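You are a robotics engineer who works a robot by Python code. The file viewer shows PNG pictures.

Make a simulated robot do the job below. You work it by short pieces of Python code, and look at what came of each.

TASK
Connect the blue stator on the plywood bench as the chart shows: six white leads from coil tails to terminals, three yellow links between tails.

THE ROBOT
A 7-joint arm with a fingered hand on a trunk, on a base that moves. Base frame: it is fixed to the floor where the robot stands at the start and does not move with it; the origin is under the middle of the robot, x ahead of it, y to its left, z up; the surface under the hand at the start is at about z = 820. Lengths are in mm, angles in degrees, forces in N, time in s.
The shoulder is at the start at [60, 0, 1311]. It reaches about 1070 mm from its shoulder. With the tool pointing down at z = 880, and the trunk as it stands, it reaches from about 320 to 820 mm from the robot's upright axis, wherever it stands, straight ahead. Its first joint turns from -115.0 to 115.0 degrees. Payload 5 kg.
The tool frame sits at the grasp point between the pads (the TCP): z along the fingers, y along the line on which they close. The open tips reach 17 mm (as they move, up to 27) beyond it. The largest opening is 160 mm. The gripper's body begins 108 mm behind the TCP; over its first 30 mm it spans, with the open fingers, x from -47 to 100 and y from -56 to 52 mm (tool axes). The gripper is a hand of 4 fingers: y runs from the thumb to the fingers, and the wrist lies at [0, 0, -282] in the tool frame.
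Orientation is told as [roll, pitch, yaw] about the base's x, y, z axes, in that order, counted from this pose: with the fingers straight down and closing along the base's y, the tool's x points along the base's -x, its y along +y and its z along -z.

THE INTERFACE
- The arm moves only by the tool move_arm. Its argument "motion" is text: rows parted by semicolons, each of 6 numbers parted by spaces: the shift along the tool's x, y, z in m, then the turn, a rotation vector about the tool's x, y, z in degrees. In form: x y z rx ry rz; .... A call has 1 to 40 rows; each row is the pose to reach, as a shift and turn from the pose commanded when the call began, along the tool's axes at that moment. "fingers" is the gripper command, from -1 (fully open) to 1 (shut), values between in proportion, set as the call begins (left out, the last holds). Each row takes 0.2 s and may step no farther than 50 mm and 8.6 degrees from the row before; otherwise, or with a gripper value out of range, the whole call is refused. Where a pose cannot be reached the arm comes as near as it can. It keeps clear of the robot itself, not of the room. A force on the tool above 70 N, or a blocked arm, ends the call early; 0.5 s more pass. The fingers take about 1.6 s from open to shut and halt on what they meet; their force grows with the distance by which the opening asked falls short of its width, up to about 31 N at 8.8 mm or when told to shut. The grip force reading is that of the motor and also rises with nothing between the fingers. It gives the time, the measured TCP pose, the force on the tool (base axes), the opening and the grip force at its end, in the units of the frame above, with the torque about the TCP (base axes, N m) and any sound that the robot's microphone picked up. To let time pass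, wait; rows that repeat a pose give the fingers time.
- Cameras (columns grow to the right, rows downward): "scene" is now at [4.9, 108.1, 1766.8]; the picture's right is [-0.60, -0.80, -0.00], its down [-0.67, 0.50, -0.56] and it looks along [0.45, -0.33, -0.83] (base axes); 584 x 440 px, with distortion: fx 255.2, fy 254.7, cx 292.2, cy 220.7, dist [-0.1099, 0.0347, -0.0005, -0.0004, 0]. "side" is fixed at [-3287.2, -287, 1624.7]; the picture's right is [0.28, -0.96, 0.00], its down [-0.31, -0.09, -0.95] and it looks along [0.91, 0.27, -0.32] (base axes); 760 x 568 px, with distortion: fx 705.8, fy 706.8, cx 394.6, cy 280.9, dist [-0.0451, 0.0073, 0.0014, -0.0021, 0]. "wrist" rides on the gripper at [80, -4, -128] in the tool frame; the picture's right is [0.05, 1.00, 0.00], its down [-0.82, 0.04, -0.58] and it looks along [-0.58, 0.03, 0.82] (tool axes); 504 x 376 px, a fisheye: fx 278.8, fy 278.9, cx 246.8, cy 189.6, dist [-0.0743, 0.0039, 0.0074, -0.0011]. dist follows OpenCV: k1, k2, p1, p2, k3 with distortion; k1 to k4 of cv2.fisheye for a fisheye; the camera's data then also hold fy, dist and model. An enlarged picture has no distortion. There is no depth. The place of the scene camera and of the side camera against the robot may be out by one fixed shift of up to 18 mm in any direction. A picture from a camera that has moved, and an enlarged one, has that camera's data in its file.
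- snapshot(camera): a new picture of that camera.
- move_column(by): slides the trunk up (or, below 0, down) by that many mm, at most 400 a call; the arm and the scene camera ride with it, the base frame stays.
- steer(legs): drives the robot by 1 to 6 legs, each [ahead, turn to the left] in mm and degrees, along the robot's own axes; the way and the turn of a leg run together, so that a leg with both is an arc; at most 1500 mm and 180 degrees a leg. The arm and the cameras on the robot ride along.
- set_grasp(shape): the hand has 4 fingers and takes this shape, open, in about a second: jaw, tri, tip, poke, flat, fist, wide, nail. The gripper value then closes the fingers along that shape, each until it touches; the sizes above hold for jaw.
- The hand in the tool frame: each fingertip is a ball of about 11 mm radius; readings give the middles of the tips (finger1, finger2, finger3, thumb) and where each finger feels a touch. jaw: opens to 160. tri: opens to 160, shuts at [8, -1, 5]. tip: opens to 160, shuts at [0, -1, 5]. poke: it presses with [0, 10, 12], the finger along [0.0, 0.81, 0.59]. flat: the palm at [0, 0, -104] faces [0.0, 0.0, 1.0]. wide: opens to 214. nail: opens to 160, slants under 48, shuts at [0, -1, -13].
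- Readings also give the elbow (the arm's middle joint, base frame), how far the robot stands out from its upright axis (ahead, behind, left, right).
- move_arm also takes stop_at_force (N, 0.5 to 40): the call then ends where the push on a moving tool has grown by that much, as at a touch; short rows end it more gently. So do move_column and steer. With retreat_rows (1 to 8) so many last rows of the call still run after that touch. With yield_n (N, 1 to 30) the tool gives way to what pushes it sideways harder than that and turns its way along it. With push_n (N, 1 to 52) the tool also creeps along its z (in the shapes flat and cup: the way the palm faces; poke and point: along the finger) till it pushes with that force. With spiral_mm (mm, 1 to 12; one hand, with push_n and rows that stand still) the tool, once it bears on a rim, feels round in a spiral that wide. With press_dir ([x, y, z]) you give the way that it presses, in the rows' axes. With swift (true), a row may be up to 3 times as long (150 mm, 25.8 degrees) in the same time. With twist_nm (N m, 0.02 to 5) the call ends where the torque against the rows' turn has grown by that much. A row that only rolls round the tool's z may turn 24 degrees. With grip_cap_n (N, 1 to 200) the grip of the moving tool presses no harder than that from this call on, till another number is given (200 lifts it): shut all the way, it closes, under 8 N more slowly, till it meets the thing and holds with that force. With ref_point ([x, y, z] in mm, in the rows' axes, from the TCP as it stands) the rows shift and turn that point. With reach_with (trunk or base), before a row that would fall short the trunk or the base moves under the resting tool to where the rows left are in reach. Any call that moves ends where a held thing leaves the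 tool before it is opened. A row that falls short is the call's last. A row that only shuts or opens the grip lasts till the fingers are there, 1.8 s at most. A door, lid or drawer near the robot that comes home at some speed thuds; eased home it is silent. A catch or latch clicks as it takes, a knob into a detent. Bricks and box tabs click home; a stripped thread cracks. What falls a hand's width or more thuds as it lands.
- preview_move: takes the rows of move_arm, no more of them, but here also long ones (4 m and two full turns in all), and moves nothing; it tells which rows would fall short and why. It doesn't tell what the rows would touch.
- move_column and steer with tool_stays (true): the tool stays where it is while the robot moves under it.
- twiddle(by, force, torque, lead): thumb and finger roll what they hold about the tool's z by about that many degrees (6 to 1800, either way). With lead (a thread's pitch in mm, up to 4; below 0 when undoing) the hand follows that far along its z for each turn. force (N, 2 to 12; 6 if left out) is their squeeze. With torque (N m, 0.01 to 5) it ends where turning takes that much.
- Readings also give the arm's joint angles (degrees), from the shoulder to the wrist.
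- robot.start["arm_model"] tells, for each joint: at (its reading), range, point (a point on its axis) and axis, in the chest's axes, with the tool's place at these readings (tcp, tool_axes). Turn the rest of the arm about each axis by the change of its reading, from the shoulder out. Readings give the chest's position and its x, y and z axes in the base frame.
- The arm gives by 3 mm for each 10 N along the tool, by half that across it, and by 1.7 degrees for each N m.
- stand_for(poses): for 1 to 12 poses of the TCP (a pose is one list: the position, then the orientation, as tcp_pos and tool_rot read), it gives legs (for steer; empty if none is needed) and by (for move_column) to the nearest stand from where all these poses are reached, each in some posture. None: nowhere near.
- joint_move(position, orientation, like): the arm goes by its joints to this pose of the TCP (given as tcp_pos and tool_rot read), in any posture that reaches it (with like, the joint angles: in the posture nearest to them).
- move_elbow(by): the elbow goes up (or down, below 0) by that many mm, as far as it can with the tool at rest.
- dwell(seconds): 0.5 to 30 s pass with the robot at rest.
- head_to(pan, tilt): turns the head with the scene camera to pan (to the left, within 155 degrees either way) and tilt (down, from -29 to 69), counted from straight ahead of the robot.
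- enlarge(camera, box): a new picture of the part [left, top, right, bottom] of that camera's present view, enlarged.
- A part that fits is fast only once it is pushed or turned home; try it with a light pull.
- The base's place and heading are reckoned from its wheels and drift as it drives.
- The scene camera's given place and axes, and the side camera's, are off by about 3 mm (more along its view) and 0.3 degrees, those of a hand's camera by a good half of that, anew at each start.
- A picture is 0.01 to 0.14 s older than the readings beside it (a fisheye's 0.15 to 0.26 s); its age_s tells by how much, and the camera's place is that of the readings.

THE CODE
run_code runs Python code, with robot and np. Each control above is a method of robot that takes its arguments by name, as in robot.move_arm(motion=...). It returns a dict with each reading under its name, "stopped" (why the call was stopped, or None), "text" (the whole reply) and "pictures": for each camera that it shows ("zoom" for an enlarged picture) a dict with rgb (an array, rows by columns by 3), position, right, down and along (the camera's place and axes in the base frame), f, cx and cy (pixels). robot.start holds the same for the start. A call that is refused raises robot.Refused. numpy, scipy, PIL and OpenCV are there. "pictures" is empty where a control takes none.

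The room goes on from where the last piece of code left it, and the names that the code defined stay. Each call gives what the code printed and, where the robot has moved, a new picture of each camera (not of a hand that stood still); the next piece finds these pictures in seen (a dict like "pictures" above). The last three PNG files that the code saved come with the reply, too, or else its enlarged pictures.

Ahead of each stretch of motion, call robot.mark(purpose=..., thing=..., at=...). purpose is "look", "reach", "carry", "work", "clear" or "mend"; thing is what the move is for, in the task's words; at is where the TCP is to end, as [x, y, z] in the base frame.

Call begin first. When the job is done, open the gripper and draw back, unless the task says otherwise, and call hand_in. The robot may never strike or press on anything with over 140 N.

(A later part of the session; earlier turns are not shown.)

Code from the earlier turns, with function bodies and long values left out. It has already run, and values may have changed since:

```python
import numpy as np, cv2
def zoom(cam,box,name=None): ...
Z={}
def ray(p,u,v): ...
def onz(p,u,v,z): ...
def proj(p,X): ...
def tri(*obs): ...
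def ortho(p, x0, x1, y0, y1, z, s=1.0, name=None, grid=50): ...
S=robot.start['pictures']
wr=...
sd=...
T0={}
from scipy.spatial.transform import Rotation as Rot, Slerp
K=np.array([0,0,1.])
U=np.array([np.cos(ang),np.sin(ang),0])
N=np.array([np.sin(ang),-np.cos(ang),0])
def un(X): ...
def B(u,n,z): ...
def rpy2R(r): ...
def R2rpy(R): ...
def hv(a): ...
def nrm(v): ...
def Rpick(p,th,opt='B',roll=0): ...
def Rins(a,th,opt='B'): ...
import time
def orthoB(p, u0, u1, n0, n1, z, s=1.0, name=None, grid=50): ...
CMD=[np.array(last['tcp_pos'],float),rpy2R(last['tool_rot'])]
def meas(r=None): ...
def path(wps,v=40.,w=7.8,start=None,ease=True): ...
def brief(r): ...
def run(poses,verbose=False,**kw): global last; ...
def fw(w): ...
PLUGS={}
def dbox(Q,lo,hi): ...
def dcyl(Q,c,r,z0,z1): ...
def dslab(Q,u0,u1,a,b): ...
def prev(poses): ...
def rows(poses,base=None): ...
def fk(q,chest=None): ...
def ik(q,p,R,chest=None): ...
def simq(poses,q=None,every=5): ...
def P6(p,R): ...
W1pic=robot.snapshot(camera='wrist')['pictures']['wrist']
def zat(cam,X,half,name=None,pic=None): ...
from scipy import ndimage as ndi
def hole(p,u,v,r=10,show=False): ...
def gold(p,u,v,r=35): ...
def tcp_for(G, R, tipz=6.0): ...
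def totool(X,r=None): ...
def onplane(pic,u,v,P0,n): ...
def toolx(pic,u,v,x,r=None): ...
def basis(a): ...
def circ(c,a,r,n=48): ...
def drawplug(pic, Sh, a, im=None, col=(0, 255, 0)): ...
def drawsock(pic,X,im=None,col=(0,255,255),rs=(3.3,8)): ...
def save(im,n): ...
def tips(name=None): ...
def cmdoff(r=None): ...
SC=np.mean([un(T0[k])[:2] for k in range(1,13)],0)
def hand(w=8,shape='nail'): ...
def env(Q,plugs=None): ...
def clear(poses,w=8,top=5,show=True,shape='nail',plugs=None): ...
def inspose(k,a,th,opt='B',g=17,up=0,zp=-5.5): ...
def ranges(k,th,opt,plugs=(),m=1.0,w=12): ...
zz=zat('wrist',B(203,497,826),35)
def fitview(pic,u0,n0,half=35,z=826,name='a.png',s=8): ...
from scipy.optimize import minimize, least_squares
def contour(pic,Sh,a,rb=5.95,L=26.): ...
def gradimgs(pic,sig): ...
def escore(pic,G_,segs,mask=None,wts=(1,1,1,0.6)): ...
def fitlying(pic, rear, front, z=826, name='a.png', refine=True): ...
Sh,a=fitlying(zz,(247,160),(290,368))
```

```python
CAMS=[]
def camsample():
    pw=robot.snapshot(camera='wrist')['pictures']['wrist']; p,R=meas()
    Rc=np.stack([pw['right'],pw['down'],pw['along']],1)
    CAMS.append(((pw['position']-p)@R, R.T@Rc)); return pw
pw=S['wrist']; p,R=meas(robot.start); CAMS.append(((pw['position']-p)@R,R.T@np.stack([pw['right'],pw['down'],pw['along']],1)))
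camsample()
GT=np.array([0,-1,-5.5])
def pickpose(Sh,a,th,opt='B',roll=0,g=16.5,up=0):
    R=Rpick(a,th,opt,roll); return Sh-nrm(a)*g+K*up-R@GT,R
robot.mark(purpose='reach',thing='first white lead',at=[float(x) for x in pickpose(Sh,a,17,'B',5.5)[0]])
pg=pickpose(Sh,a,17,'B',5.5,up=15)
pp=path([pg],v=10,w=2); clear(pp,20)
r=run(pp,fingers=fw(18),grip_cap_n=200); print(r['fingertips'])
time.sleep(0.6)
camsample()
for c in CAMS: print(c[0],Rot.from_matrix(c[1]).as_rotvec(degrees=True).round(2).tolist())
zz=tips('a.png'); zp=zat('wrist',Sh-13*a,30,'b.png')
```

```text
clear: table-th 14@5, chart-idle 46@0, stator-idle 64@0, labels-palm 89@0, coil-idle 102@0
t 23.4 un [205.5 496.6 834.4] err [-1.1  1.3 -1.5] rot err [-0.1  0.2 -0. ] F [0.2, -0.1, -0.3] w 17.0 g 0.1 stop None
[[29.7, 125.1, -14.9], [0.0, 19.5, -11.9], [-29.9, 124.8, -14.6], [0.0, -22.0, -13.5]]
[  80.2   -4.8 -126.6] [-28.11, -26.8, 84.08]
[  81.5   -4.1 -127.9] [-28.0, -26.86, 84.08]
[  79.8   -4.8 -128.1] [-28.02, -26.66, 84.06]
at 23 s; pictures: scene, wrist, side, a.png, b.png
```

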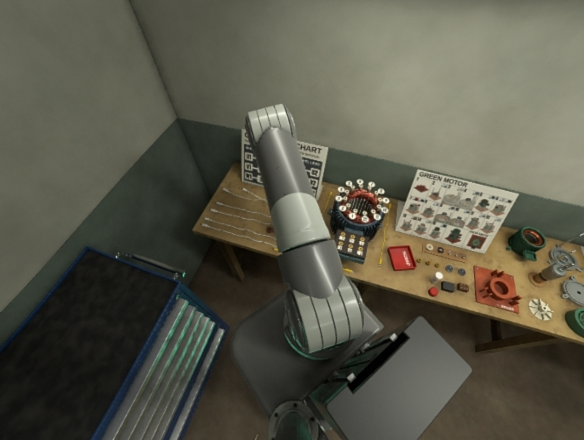

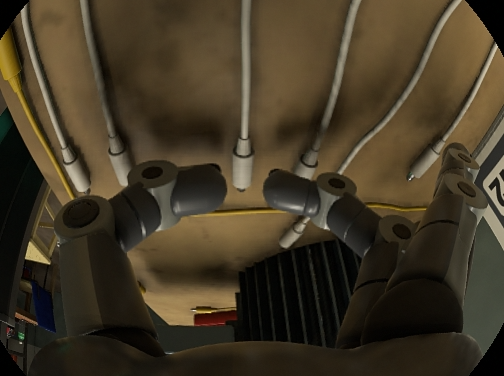

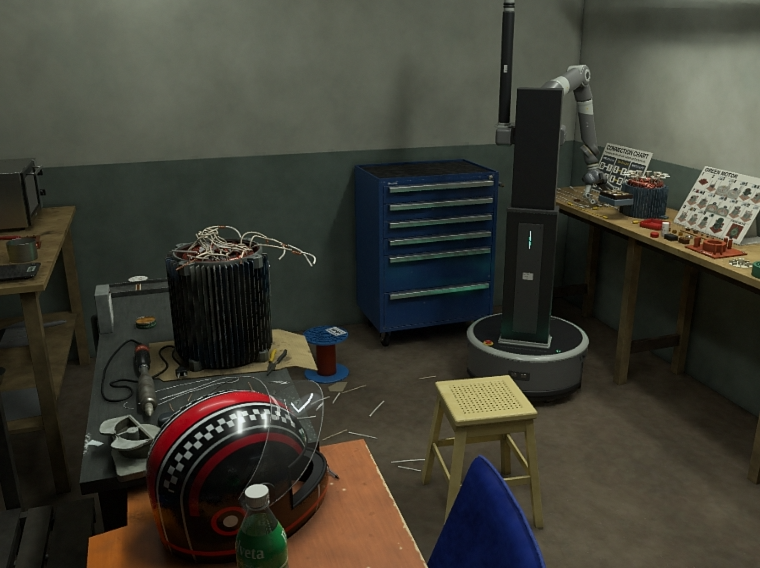

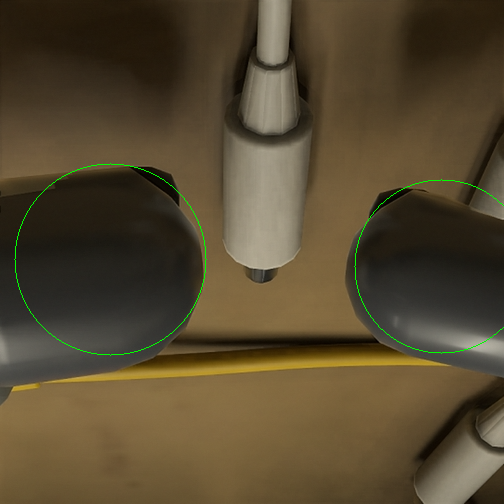

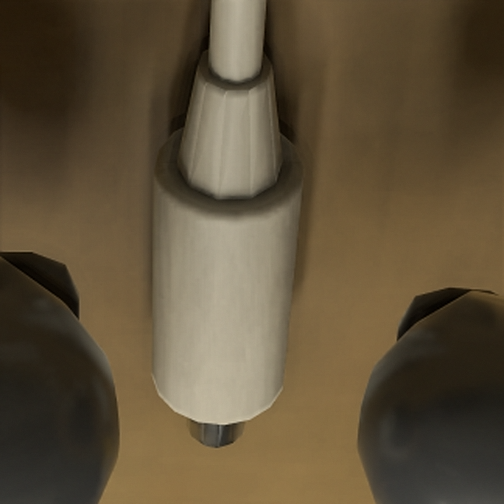

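```python
CAMP=np.array([80.3,-4.3,-127.7]); CAMR=Rot.from_rotvec([-28.04,-26.77,84.07],degrees=True).as_matrix()
def cpic(pic,pose=None):
    p,R=pose or CMD; q=dict(pic); Rc=R@CAMR
    q['position']=p+R@CAMP; q['right'],q['down'],q['along']=Rc[:,0],Rc[:,1],Rc[:,2]; return q
print('pic pose minus CMD pose',un(zp['position']-cpic(zp)['position']))
Sh1,a1=fitlying(zp,(229,168),(217,378),name=None)
Sh,a=fitlying(cpic(zp),(229,168),(217,378),name='b.png')
pg=pickpose(Sh,a,17,'B',5.5); print(un(pg[0]),un(CMD[0]))
pp=[pickpose(Sh,a,17,'B',5.5,up=h) for h in (11,7.5,5,3.5,2,1,0,-1,-2,-3)]
r=run(pp,stop_at_force=3.0)
time.sleep(0.5)
zz=tips('a.png')
```

```text
pic pose minus CMD pose [-0.3 -2.1 -1.3]
shoulder [189.2 494.9 826. ] dir 215.0
shoulder [188.2 497.2 826. ] dir 217.3
[203.2 498.2 820.9] [205.7 498.3 835.9]
time: 25.4
tcp_pos: [452.2, -289.5, 822.0]
tool_rot: [5.6, -17.1, -144.2]
contact_force: [-0.7, 0.4, 0.5]
torque: [0.01, 0.0, 0.05]
width: 17.0
grip_force: 0.0
shape: nail
fingertips: [[29.7, 125.1, -14.9], [0.0, 19.5, -11.9], [-29.9, 124.8, -14.6], [0.0, -22.0, -13.5]]
touch: [-, -, -, [8.1, -22.3, -1.8]]
joint angles: [20.1, 70.7, -7.1, 98.3, -41.3, 21.5, 60.0]
elbow: [411.8, -132.4, 1464.2]
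joints allow a turn about the tool's z of: [200.0, -250.0]
trunk travel left (down, up): [-984.0, 6.0]
robot x, y, heading: [-1.0, 2.4, -0.1]
stands out: [571.0, 302.0, 345.0, 419.0]
chest position: [-0.7, -0.5, 1374.0]
chest axes: [[1.0, 0.0, 0.0], [0.0, 1.0, 0.0], [0.0, 0.0, 1.0]]
head pan, tilt: [-36.7, 56.2]
stopped in row 8: the force on the tool changed by as much as was asked; the commanded pose now lies on the row's line, as far along as the tool got
t 25.4 un [203.5 496.9 822. ] err [0. 0. 0.] rot err [0. 0. 0.] F [-0.7, 0.4, 0.5] w 17.0 g 0.0 stop stopped in row 8: the force on the tool changed by as much as was asked; the commanded pose now lies on the row's line, as far along as the tool got
at 25 s; pictures: scene, wrist, side, b.png, a.png
```

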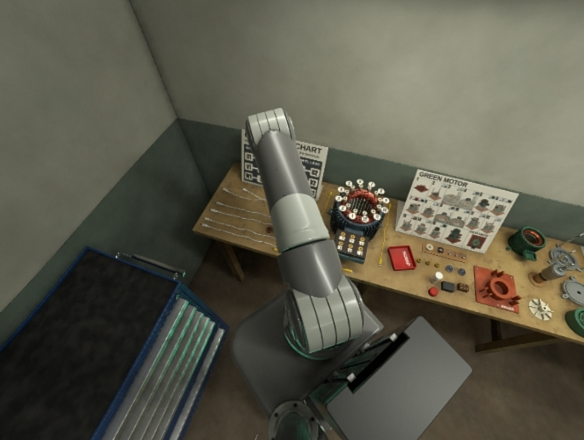

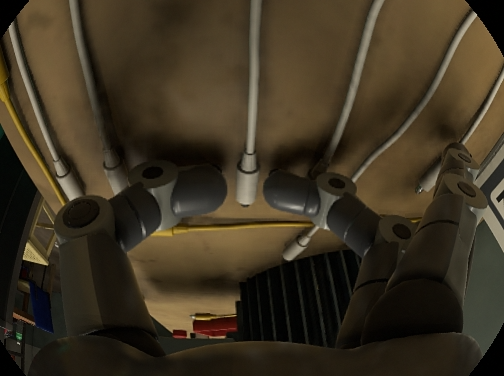

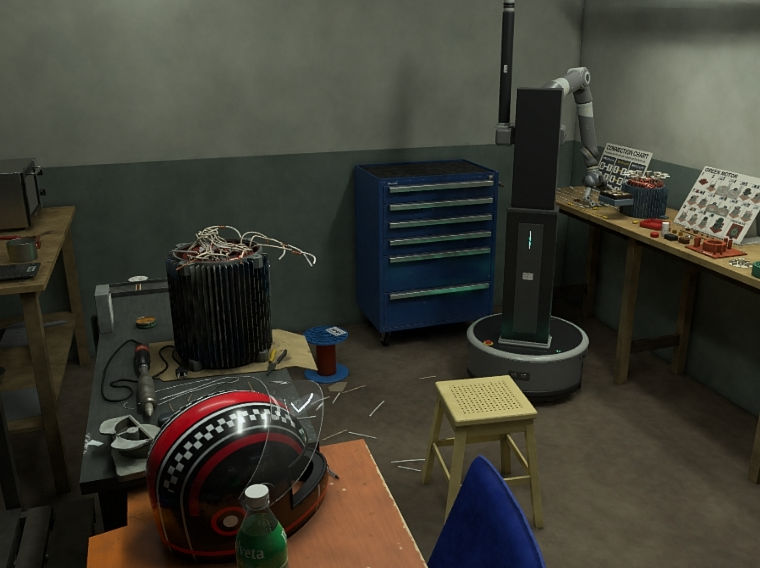

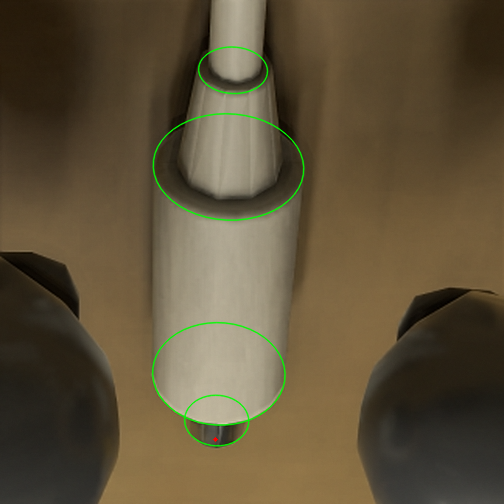

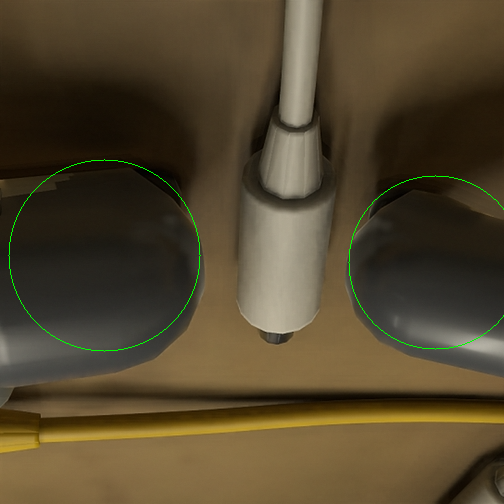

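```python
def tdir(v): return [round(float(x),4) for x in CMD[1].T@np.array(v,float)]
r=run([tuple(CMD)]*3,fingers=1,grip_cap_n=8,push_n=3,press_dir=tdir(-K),verbose=True)
time.sleep(0.5)
zz=tips('a.png')
```

```text
time: 27.7
tcp_pos: [453.2, -290.8, 822.7]
tool_rot: [6.4, -16.7, -144.5]
contact_force: [1.7, -0.9, 3.4]
mean force: [0.32, -1.01, 4.07]
torque: [-0.27, -0.38, -0.02]
width: 3.9
grip_force: 8.0
shape: nail
fingertips: [[30.1, 108.2, -3.1], [-0.7, 12.7, -11.0], [-29.7, 96.4, 4.1], [0.0, -16.1, -13.7]]
touch: [[32.8, 107.1, 4.3], [-2.8, 4.0, -4.3], -, [-2.0, -7.6, -3.7]]
joint angles: [19.3, 70.6, -7.8, 98.7, -41.2, 20.3, 61.3]
elbow: [414.6, -128.8, 1468.6]
joints allow a turn about the tool's z of: [200.0, -250.0]
trunk travel left (down, up): [-984.0, 6.0]
robot x, y, heading: [-1.0, 2.4, -0.1]
stands out: [565.0, 302.0, 345.0, 402.0]
chest position: [-0.8, -0.4, 1374.0]
chest axes: [[1.0, 0.0, 0.0001], [0.0, 1.0, 0.0], [-0.0001, 0.0, 1.0]]
head pan, tilt: [-36.7, 56.2]
t 27.7 un [203.6 498.5 822.7] err [0. 0. 0.] rot err [0. 0. 0.] F [1.7, -0.9, 3.4] w 3.9 g 8.0 stop None
at 28 s; pictures: scene, wrist, side, a.png
```

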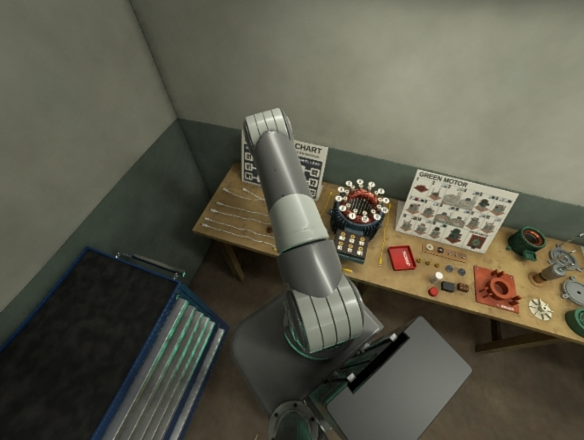

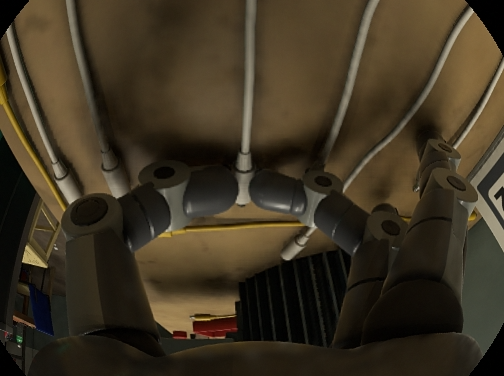

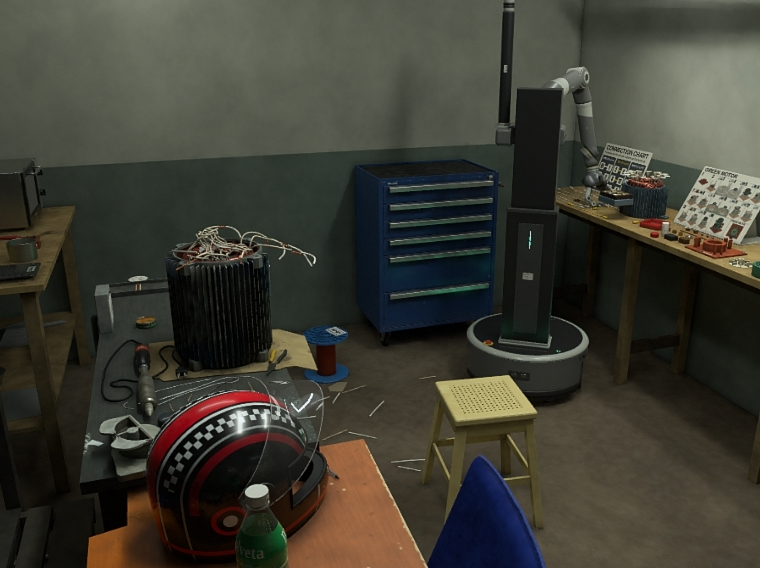

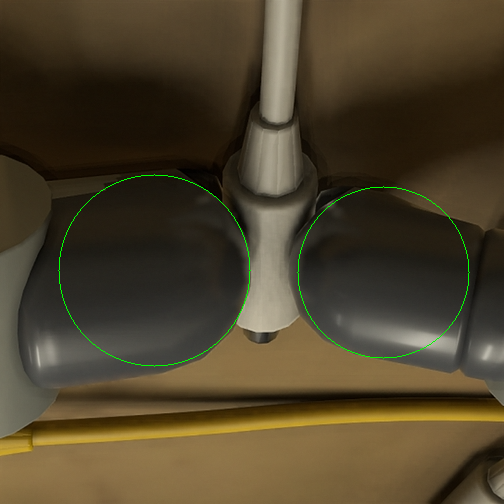

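```python
robot.mark(purpose='carry',thing='first white lead',at=[float(x) for x in T0['U2']+K*17])
p0,Rc=CMD[0].copy(),CMD[1]
r=run([(p0+K*h,Rc) for h in (4,11,19,27,35,40)],verbose=True)
time.sleep(0.3)
zz=tips('a.png'); zp=zoom('wrist',[217,145,277,205],'b.png')
Z['hs']=zat('side',CMD[0],25,'c.png')
```

```text
time: 29.3
tcp_pos: [452.7, -290.0, 861.7]
tool_rot: [5.7, -17.0, -144.3]
contact_force: [-0.6, -0.6, 0.3]
torque: [-0.01, -0.03, 0.0]
width: 3.4
grip_force: 3.3
shape: nail
fingertips: [[30.7, 106.3, -1.3], [0.6, 12.0, -10.4], [-30.2, 105.6, -1.7], [0.0, -16.1, -13.7]]
touch: [-, [-2.7, 5.1, -2.8], -, [-2.9, -7.2, -2.4]]
joint angles: [20.4, 65.1, -6.8, 102.1, -41.0, 23.3, 57.8]
elbow: [402.0, -133.3, 1501.4]
joints allow a turn about the tool's z of: [210.0, -250.0]
trunk travel left (down, up): [-984.0, 6.0]
robot x, y, heading: [-1.0, 2.4, -0.1]
stands out: [565.0, 302.0, 345.0, 409.0]
chest position: [-0.5, -0.5, 1374.0]
chest axes: [[1.0, 0.0, -0.0001], [0.0, 1.0, 0.0], [0.0001, 0.0, 1.0]]
head pan, tilt: [-36.7, 56.2]
t 29.3 un [203.6 497.6 861.7] err [-0.5  0.8 -1. ] rot err [ 0.4  0.6 -0. ] F [-0.6, -0.6, 0.3] w 3.4 g 3.3 stop None
at 29 s; pictures: scene, wrist, side, a.png, b.png, c.png
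```

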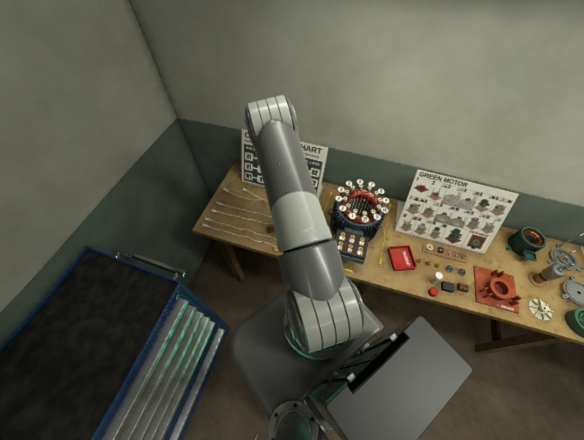

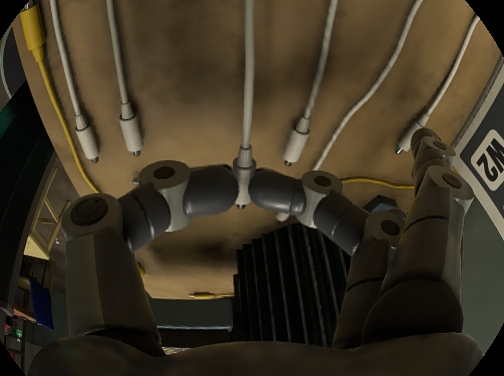

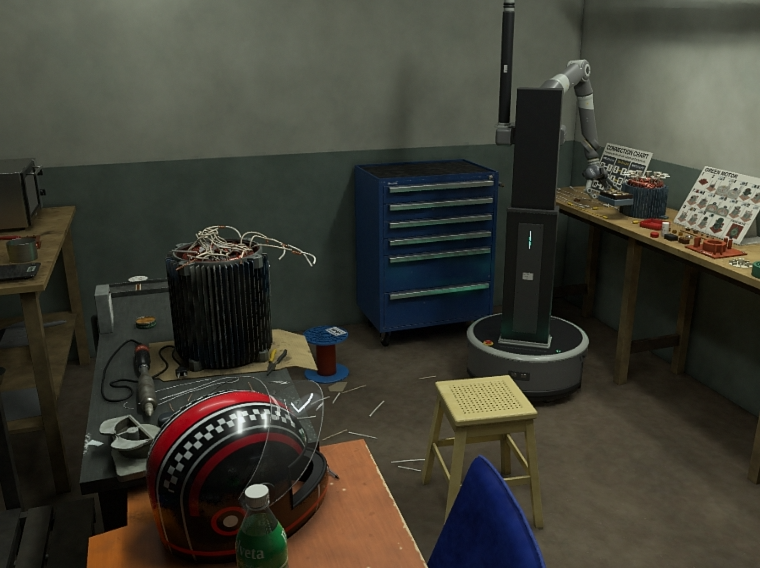

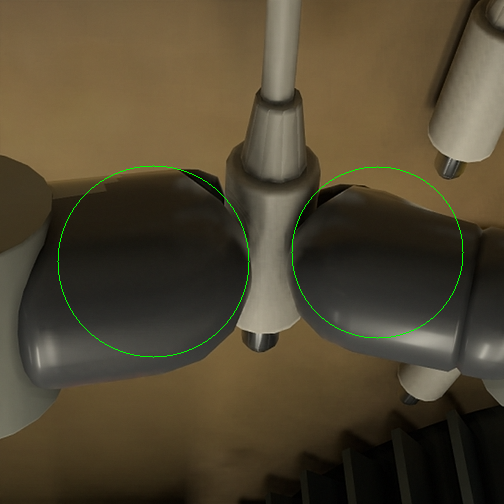

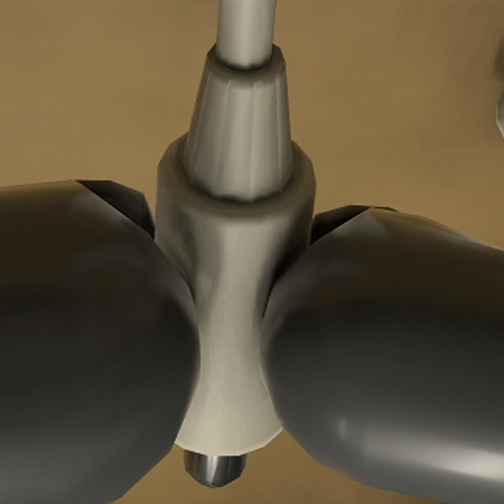

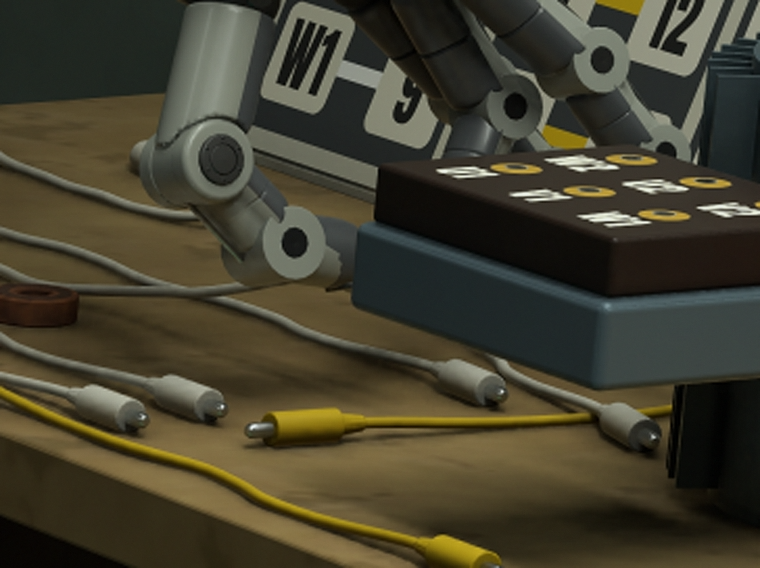

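```python
def tpic(pic): return cpic(pic,(np.zeros(3),np.eye(3)))
def sil(pic,c,a,r,n=181): return proj(pic,circ(c,a,r,n))
def pdist(q,pt):
    d=np.diff(q,axis=0); t=np.clip(((pt-q[:-1])*d).sum(1)/((d*d).sum(1)+1e-12),0,1)
    e=q[:-1]+t[:,None]*d-pt; i=np.argmin((e*e).sum(1)); s=np.sign(d[i,0]*e[i,1]-d[i,1]*e[i,0])
    return np.linalg.norm(e[i])*s
def axis_of(th,yaw,opt='B'):
    t=np.radians(th); y=np.radians(yaw); s=-1 if opt=='B' else 1
    return np.array([s*np.cos(t)*np.cos(y),np.sin(y),np.sin(t)*np.cos(y)])
def fithand(pic,front=(),rear=(),cone=(),tip=None,z0=-4.5,zs=0.7,opt='B',th0=15,name='a.png'):
    # points on the rims; x = (g, y, z of axis at x=0, tilt, yaw)
    tp=tpic(pic)
    def model(x):
        a=axis_of(x[3],x[4],opt); return np.array([0,x[1],x[2]])+a*x[0],a
    def res(x):
        Sh,a=model(x); out=[(x[2]-z0)/zs]
        for pts,c,r,s in ((front,Sh,5.93,1.2),(rear,Sh-26*a,5.93,1.5),(cone,Sh-36*a,3.0,3)):
            q=sil(tp,c,a,r); out+=[pdist(q,np.array(p,float))/s for p in pts]
        if tip is not None:
            c=Sh+7*a; q=sil(tp,c,c-tp['position'],3.0); out+=[pdist(q,np.array(p,float))/1.2 for p in tip]
        return out
    s=least_squares(res,[16,-1,z0,th0,0]); Sh,a=model(s.x)
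    print('g %.1f y %.1f z %.1f tilt %.1f yaw %.1f'%tuple(s.x),'res',np.round(s.fun,1),'tip',Sh+10*a)
    if name:
        im=drawplug(tp,Sh,a); c=Sh+7*a
        cv2.polylines(im,[np.round(sil(tp,c,c-tp['position'],3.0)*16).astype(np.int32)],False,(255,0,0),1,cv2.LINE_AA,4); save(im,name)
    return Sh,a
print(zp['f'])
for z0 in (-5.5,-4,-2.5):
  Ht,At=fithand(zp,front=[(176,441),(200,452),(228,456),(262,449),(283,431)],rear=[(157,185),(316,190),(170,147),(298,145),(235,222)],cone=[(204,68),(286,70),(244,82)],tip=[(213,487),(190,476),(237,477),(184,460),(246,461)],z0=z0,zs=0.05)
Ht,At=fithand(zp,front=[(176,441),(200,452),(228,456),(262,449),(283,431)],rear=[(157,185),(316,190),(170,147),(298,145),(235,222)],cone=[(204,68),(286,70),(244,82)],tip=[(213,487),(190,476),(237,477),(184,460),(246,461)],zs=5)
```

```text
1880.1
g 13.4 y -2.1 z -5.5 tilt 13.2 yaw -0.7 res [ 0.4 -1.3 -0.8  0.3  1.9  1.4  1.7  0.2 -4.3 -4.2 -3.4 -0.2 -0.9 -3.2 -0.   0.1 -1.9 -1.9 -2.8] tip [-22.8  -2.4  -0.1]
g 14.7 y -2.0 z -4.0 tilt 12.4 yaw -0.7 res [ 0.2 -0.9 -0.4  0.7  2.3  1.8  2.4  0.8 -3.  -2.8 -2.8 -0.1 -0.7 -3.4 -0.6 -0.1 -2.2 -1.7 -2.8] tip [-24.1  -2.4   1.3]
g 15.9 y -2.0 z -2.5 tilt 11.6 yaw -0.8 res [-0.  -0.5  0.   1.1  2.6  2.1  3.1  1.5 -1.8 -1.4 -2.3  0.  -0.5 -3.5 -1.1 -0.4 -2.6 -1.5 -2.7] tip [-25.3  -2.3   2.7]
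g 15.7 y -2.0 z -2.7 tilt 11.7 yaw -0.8 res [ 0.4 -0.6 -0.   1.   2.5  2.1  2.9  1.4 -2.  -1.6 -2.3 -0.  -0.6 -3.5 -1.1 -0.4 -2.5 -1.6 -2.7] tip [-25.1  -2.3   2.5]
at 29 s; pictures: a.png
```

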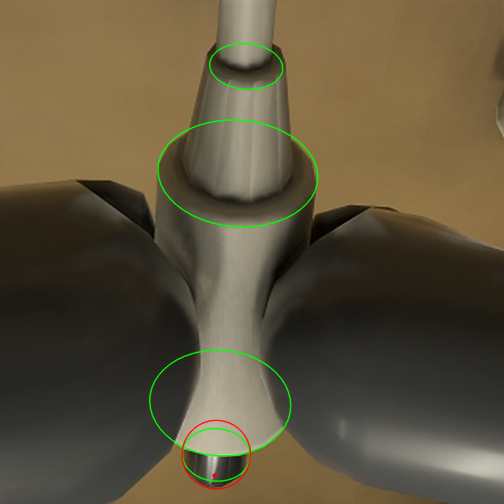

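```python
zq=zat('wrist',B(195,537,826),33,'a.png'); zr=zat('wrist',B(205,428,826),33,'b.png')
pw=camsample()
```

```text
at 29 s; pictures: a.png, b.png
```

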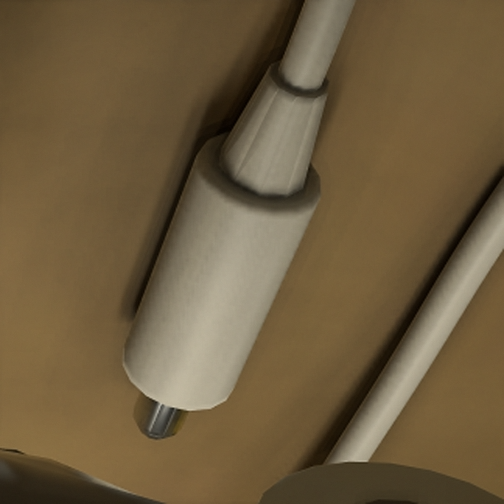

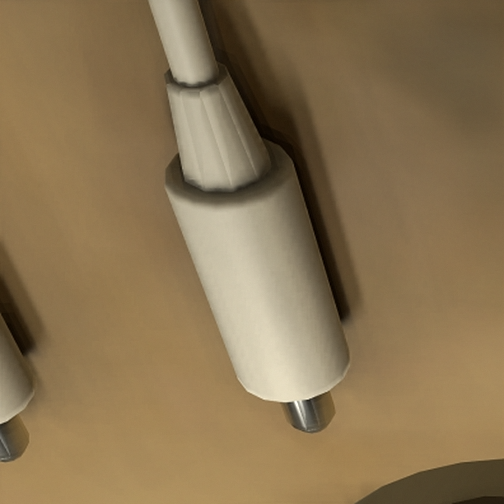

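```python
D=[(zq,dict(front=[(123,362),(134,385),(157,402),(188,411),(212,408),(228,398)],rear=[(198,158),(320,192),(211,139),(314,170),(240,208),(285,217)],cone=[(271,66),(327,86),(300,97)],tip=[(156,439),(140,430),(174,435),(134,414),(185,418)]),(259,176),(176,366)),
   (zr,dict(front=[(238,381),(256,396),(283,402),(316,397),(341,382),(350,360)],rear=[(165,183),(294,163),(175,157),(281,146),(205,208),(265,197)],cone=[(165,75),(228,70),(197,88)],tip=[(311,432),(292,425),(329,424),(287,410),(335,405)]),(230,173),(294,364))]
def resm(m,pic,pts,Sh,a):
    rb,L,rr,Lc,rc,Lp,rp=m; out=[]
    for key,c,r in (('front',Sh,rb),('rear',Sh-L*a,rr),('cone',Sh-Lc*a,rc)):
        q=sil(pic,c,a,r); out+=[pdist(q,np.array(p,float)) for p in pts.get(key,())]
    c=Sh+Lp*a; q=sil(pic,c,c-pic['position'],rp); out+=[pdist(q,np.array(p,float)) for p in pts.get('tip',())]
    return out
x0=[5.93,26,5.9,36,3,6.5,2.75]
for pic,pts,re,fr in D:
    Sh_,a_=fitlying(pic,re,fr,name=None,refine=False); x0+=[Sh_[0],Sh_[1],np.degrees(np.arctan2(a_[1],a_[0]))]
f=lambda x: sum([resm(x[:7],D[i][0],D[i][1],np.array([x[7+3*i],x[8+3*i],826]),hv(x[9+3*i])) for i in range(2)],[])
s=least_squares(f,x0); print(np.round(s.x,2).tolist(),np.round(s.fun,1)); PM=s.x[:7].copy()
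def fithand(pic,pts,z0=-4.0,zs=0.8,opt='B',th0=15,name='a.png',g0=16):
    tp=tpic(pic)
    def model(x):
        a=axis_of(x[3],x[4],opt); return np.array([0,x[1],x[2]])+a*x[0],a
    def res(x):
        Sh,a=model(x); return [(x[2]-z0)/zs]+list(np.array(resm(PM,tp,pts,Sh,a))/1.5)
    s=least_squares(res,[g0,-1,z0,th0,0]); Sh,a=model(s.x)
    print('g %.1f y %.1f z %.1f tilt %.1f yaw %.1f'%tuple(s.x),'rms %.1f'%np.sqrt(np.mean(s.fun**2)),'pin',Sh+7*a)
    if name: save(drawplug(tp,Sh,a),name)
    return Sh,a
def drawplug(pic,Sh,a,im=None,col=(0,255,0)):
    im=pic['rgb'].copy() if im is None else im; a=nrm(a); rb,L,rr,Lc,rc,Lp,rp=PM; c=Sh+Lp*a
    for q in (sil(pic,Sh,a,rb),sil(pic,Sh-L*a,a,rr),sil(pic,Sh-Lc*a,a,rc),sil(pic,c,c-pic['position'],rp)):
        cv2.polylines(im,[np.round(q*16).astype(np.int32)],False,col,1,cv2.LINE_AA,4)
    return im
pts=dict(front=[(176,441),(200,452),(228,456),(262,449),(283,431)],rear=[(157,185),(316,190),(170,147),(298,145),(235,222)],cone=[(204,68),(286,70),(244,82)],tip=[(213,487),(190,476),(237,477),(184,460),(246,461)])
for z0 in (-5.5,-2.5): fithand(zp,pts,z0=z0,zs=0.05,name=None)
Ht,At=fithand(zp,pts,zs=5)
```

```text
shoulder [181.2 533.5 826. ] dir 209.8
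shoulder [192.3 425.8 826. ] dir 215.1
[6.04, 25.77, 5.92, 36.65, 2.68, 7.05, 2.64, 455.29, -332.64, -149.05, 402.46, -237.75, -144.78] [-0.5 -0.1 -0.3  0.1 -0.4 -0.4 -0.7 -0.2 -0.  -0.5 -0.7  0.3 -0.4 -0.7  0.6 -0.3 -0.1  0.1  0.7  0.4  1.7  0.2  0.2  0.5  0.6 -1.3  0.8  1.3 -0.4 -0.1  0.8
 -1.2  0.4  0.9 -1.  -0.2  0.6 -0.5 -1.7  1. ]
g 13.6 y -2.1 z -5.5 tilt 13.0 yaw -0.7 rms 2.2 pin [-20.   -2.4  -0.8]
g 16.0 y -2.0 z -2.5 tilt 11.3 yaw -0.7 rms 1.8 pin [-22.5  -2.3   2. ]
g 16.2 y -2.0 z -2.2 tilt 11.2 yaw -0.7 rms 1.8 pin [-22.7  -2.3   2.2]
at 29 s; pictures: a.png
```

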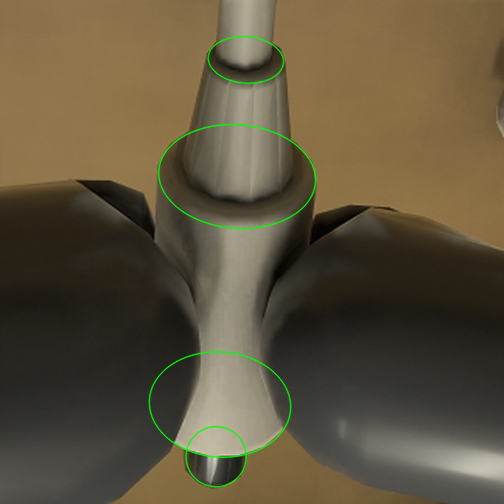

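```python
p0,Rc=CMD[0].copy(),CMD[1]
r=run([(p0+K*h-U*d-N*e,Rc) for h,d,e in ((4,0,0),(10,1,1),(17,2,2),(24,4,4),(30,6,6),(34,8,8))],fingers=1,grip_cap_n=20,verbose=True)
time.sleep(1.0)
zp=zoom('wrist',[212,140,282,210],'a.png')
Z['hs']=zat('side',CMD[0]+U*100,45,'c.png')
```

```text
time: 30.9
tcp_pos: [442.5, -288.3, 896.7]
tool_rot: [5.7, -17.0, -144.3]
contact_force: [-1.1, 0.0, 0.5]
torque: [-0.05, -0.01, 0.0]
width: 2.9
grip_force: 9.4
shape: nail
fingertips: [[30.4, 95.5, 3.7], [0.6, 12.0, -10.4], [-30.2, 96.2, 3.2], [0.0, -16.1, -13.7]]
touch: [-, [-4.1, 5.0, -1.8], -, [-3.9, -6.8, -1.9]]
joint angles: [20.6, 59.9, -7.0, 106.9, -40.9, 23.6, 56.6]
elbow: [389.9, -127.8, 1534.2]
joints allow a turn about the tool's z of: [210.0, -240.0]
trunk travel left (down, up): [-984.0, 6.0]
robot x, y, heading: [-1.0, 2.4, -0.1]
stands out: [555.0, 302.0, 345.0, 400.0]
chest position: [-0.7, -0.4, 1374.0]
chest axes: [[1.0, 0.0, 0.0], [0.0, 1.0, -0.0001], [0.0, 0.0001, 1.0]]
head pan, tilt: [-36.7, 56.2]
t 30.9 un [196.3 490.3 896.7] err [0.4 0.6 0. ] rot err [ 0.4  0.6 -0. ] F [-1.1, 0.0, 0.5] w 2.9 g 9.4 stop None
at 31 s; pictures: scene, wrist, side, a.png, c.png
```

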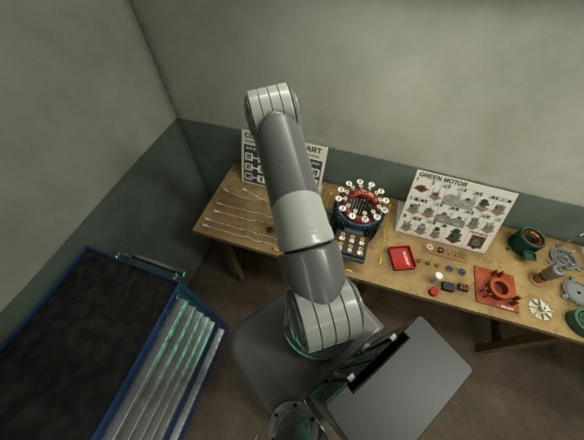

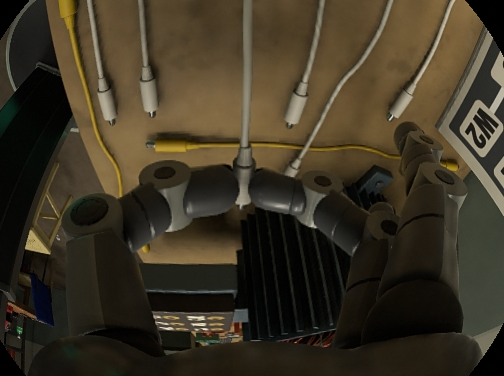

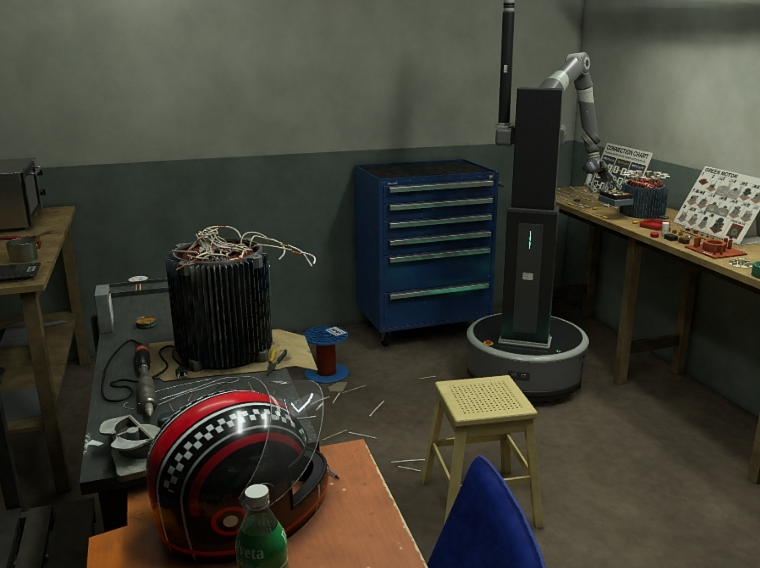

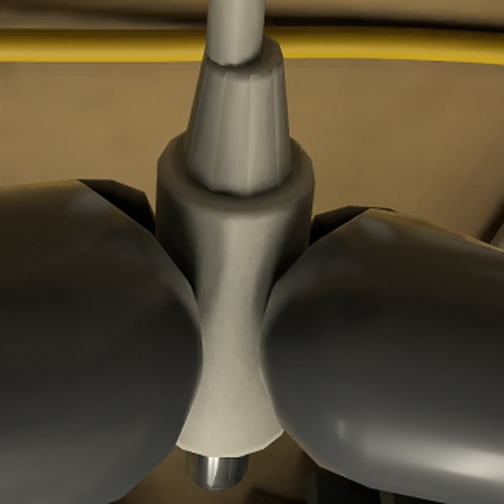

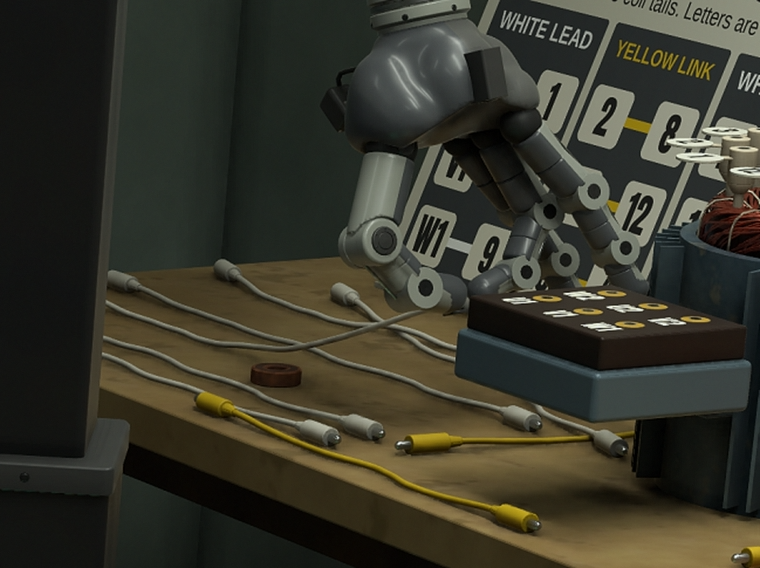

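```python
pts=dict(front=[(177,443),(201,454),(231,457),(264,450),(283,432)],rear=[(157,178),(314,182),(170,143),(298,141)],cone=[(206,55),(283,55),(244,70)],tip=[(215,491),(192,480),(239,480),(185,462),(247,462)])
for z0 in (-4,-2.5): fithand(zp,pts,z0=z0,zs=0.05,name=None)
Ht,At=fithand(zp,pts,zs=5,name='a.png')
pw=camsample()
print('f1 DIP',toolx(pw,425,141,41),'PIP',toolx(pw,446,176,42),'f2 DIP',toolx(pw,321,182,11),'PIP',toolx(pw,388,227,12),'th',toolx(pw,163,173,12),toolx(pw,88,211,14))
def drawB(pic,im,P_,col=(0,255,0),closed=True):
    q=proj(pic,np.array([B(*p) for p in P_])); cv2.polylines(im,[np.round(q*16).astype(np.int32)],closed,col,1,cv2.LINE_AA,4)
def ringB(r,z): return [(SC[0]+r*np.cos(t),SC[1]+r*np.sin(t),z) for t in np.linspace(0,6.283,90)]
print('board',[un(onz(Z['term2'],*q,938.8)) for q in [(46,102),(360,82),(421,345),(168,357)]],[un(onz(Z['w_term'],*q,938.8)) for q in [(246,152),(54,250),(187,421),(366,347)]])
big=dict(W1pic); s_=3; big['rgb']=cv2.resize(W1pic['rgb'],None,fx=s_,fy=s_,interpolation=cv2.INTER_CUBIC)
for k in ('f','fy'): big[k]=W1pic[k]*s_
big['cx']=W1pic['cx']*s_+1; big['cy']=W1pic['cy']*s_+1
im=big['rgb'].copy(); drawB(big,im,ringB(110,978)); drawB(big,im,ringB(110,820)); drawB(big,im,ringB(97,981),(255,255,0))
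save(im[180:900,380:1250],'b.png')
im=Z['p3']['rgb'].copy(); o=un(tri((Z['w_ring'],*wr[11]),(Z['p3'],*sd[11]))[0])-un(T0[11]); 
dq=np.array(sd[11])-proj(Z['p3'],T0[11])[0]; p3=dict(Z['p3']); p3['cx']+=dq[0]; p3['cy']+=dq[1]
drawB(p3,im,ringB(110,975)); drawB(p3,im,ringB(97,980),(255,255,0)); save(im,'c.png')
```

```text
g 15.5 y -2.0 z -4.0 tilt 13.9 yaw -0.6 rms 4.7 pin [-21.9  -2.3   1.4]
g 16.6 y -2.0 z -2.5 tilt 12.8 yaw -0.6 rms 4.7 pin [-23.   -2.2   2.7]
g 16.2 y -2.0 z -3.1 tilt 13.2 yaw -0.6 rms 4.7 pin [-22.6  -2.2   2.2]
f1 DIP [ 41.   87.7 -21.7] PIP [ 42.   74.9 -57.1] f2 DIP [ 11.   36.1 -19. ] PIP [ 12.   59.7 -52.2] th [ 12.  -39.8 -18.9] [ 14.  -65.2 -52.6]
board [array([ 59. , 395.6, 938.8]), array([ 59.3, 492.2, 938.8]), array([-68.8, 494.6, 938.8]), array([-69.1, 397.4, 938.8])] [array([-71.6, 393.8, 938.8]), array([-70.9, 491.1, 938.8]), array([ 57.1, 490.4, 938.8]), array([ 59.1, 393.9, 938.8])]
at 31 s; pictures: a.png, b.png, c.png
```

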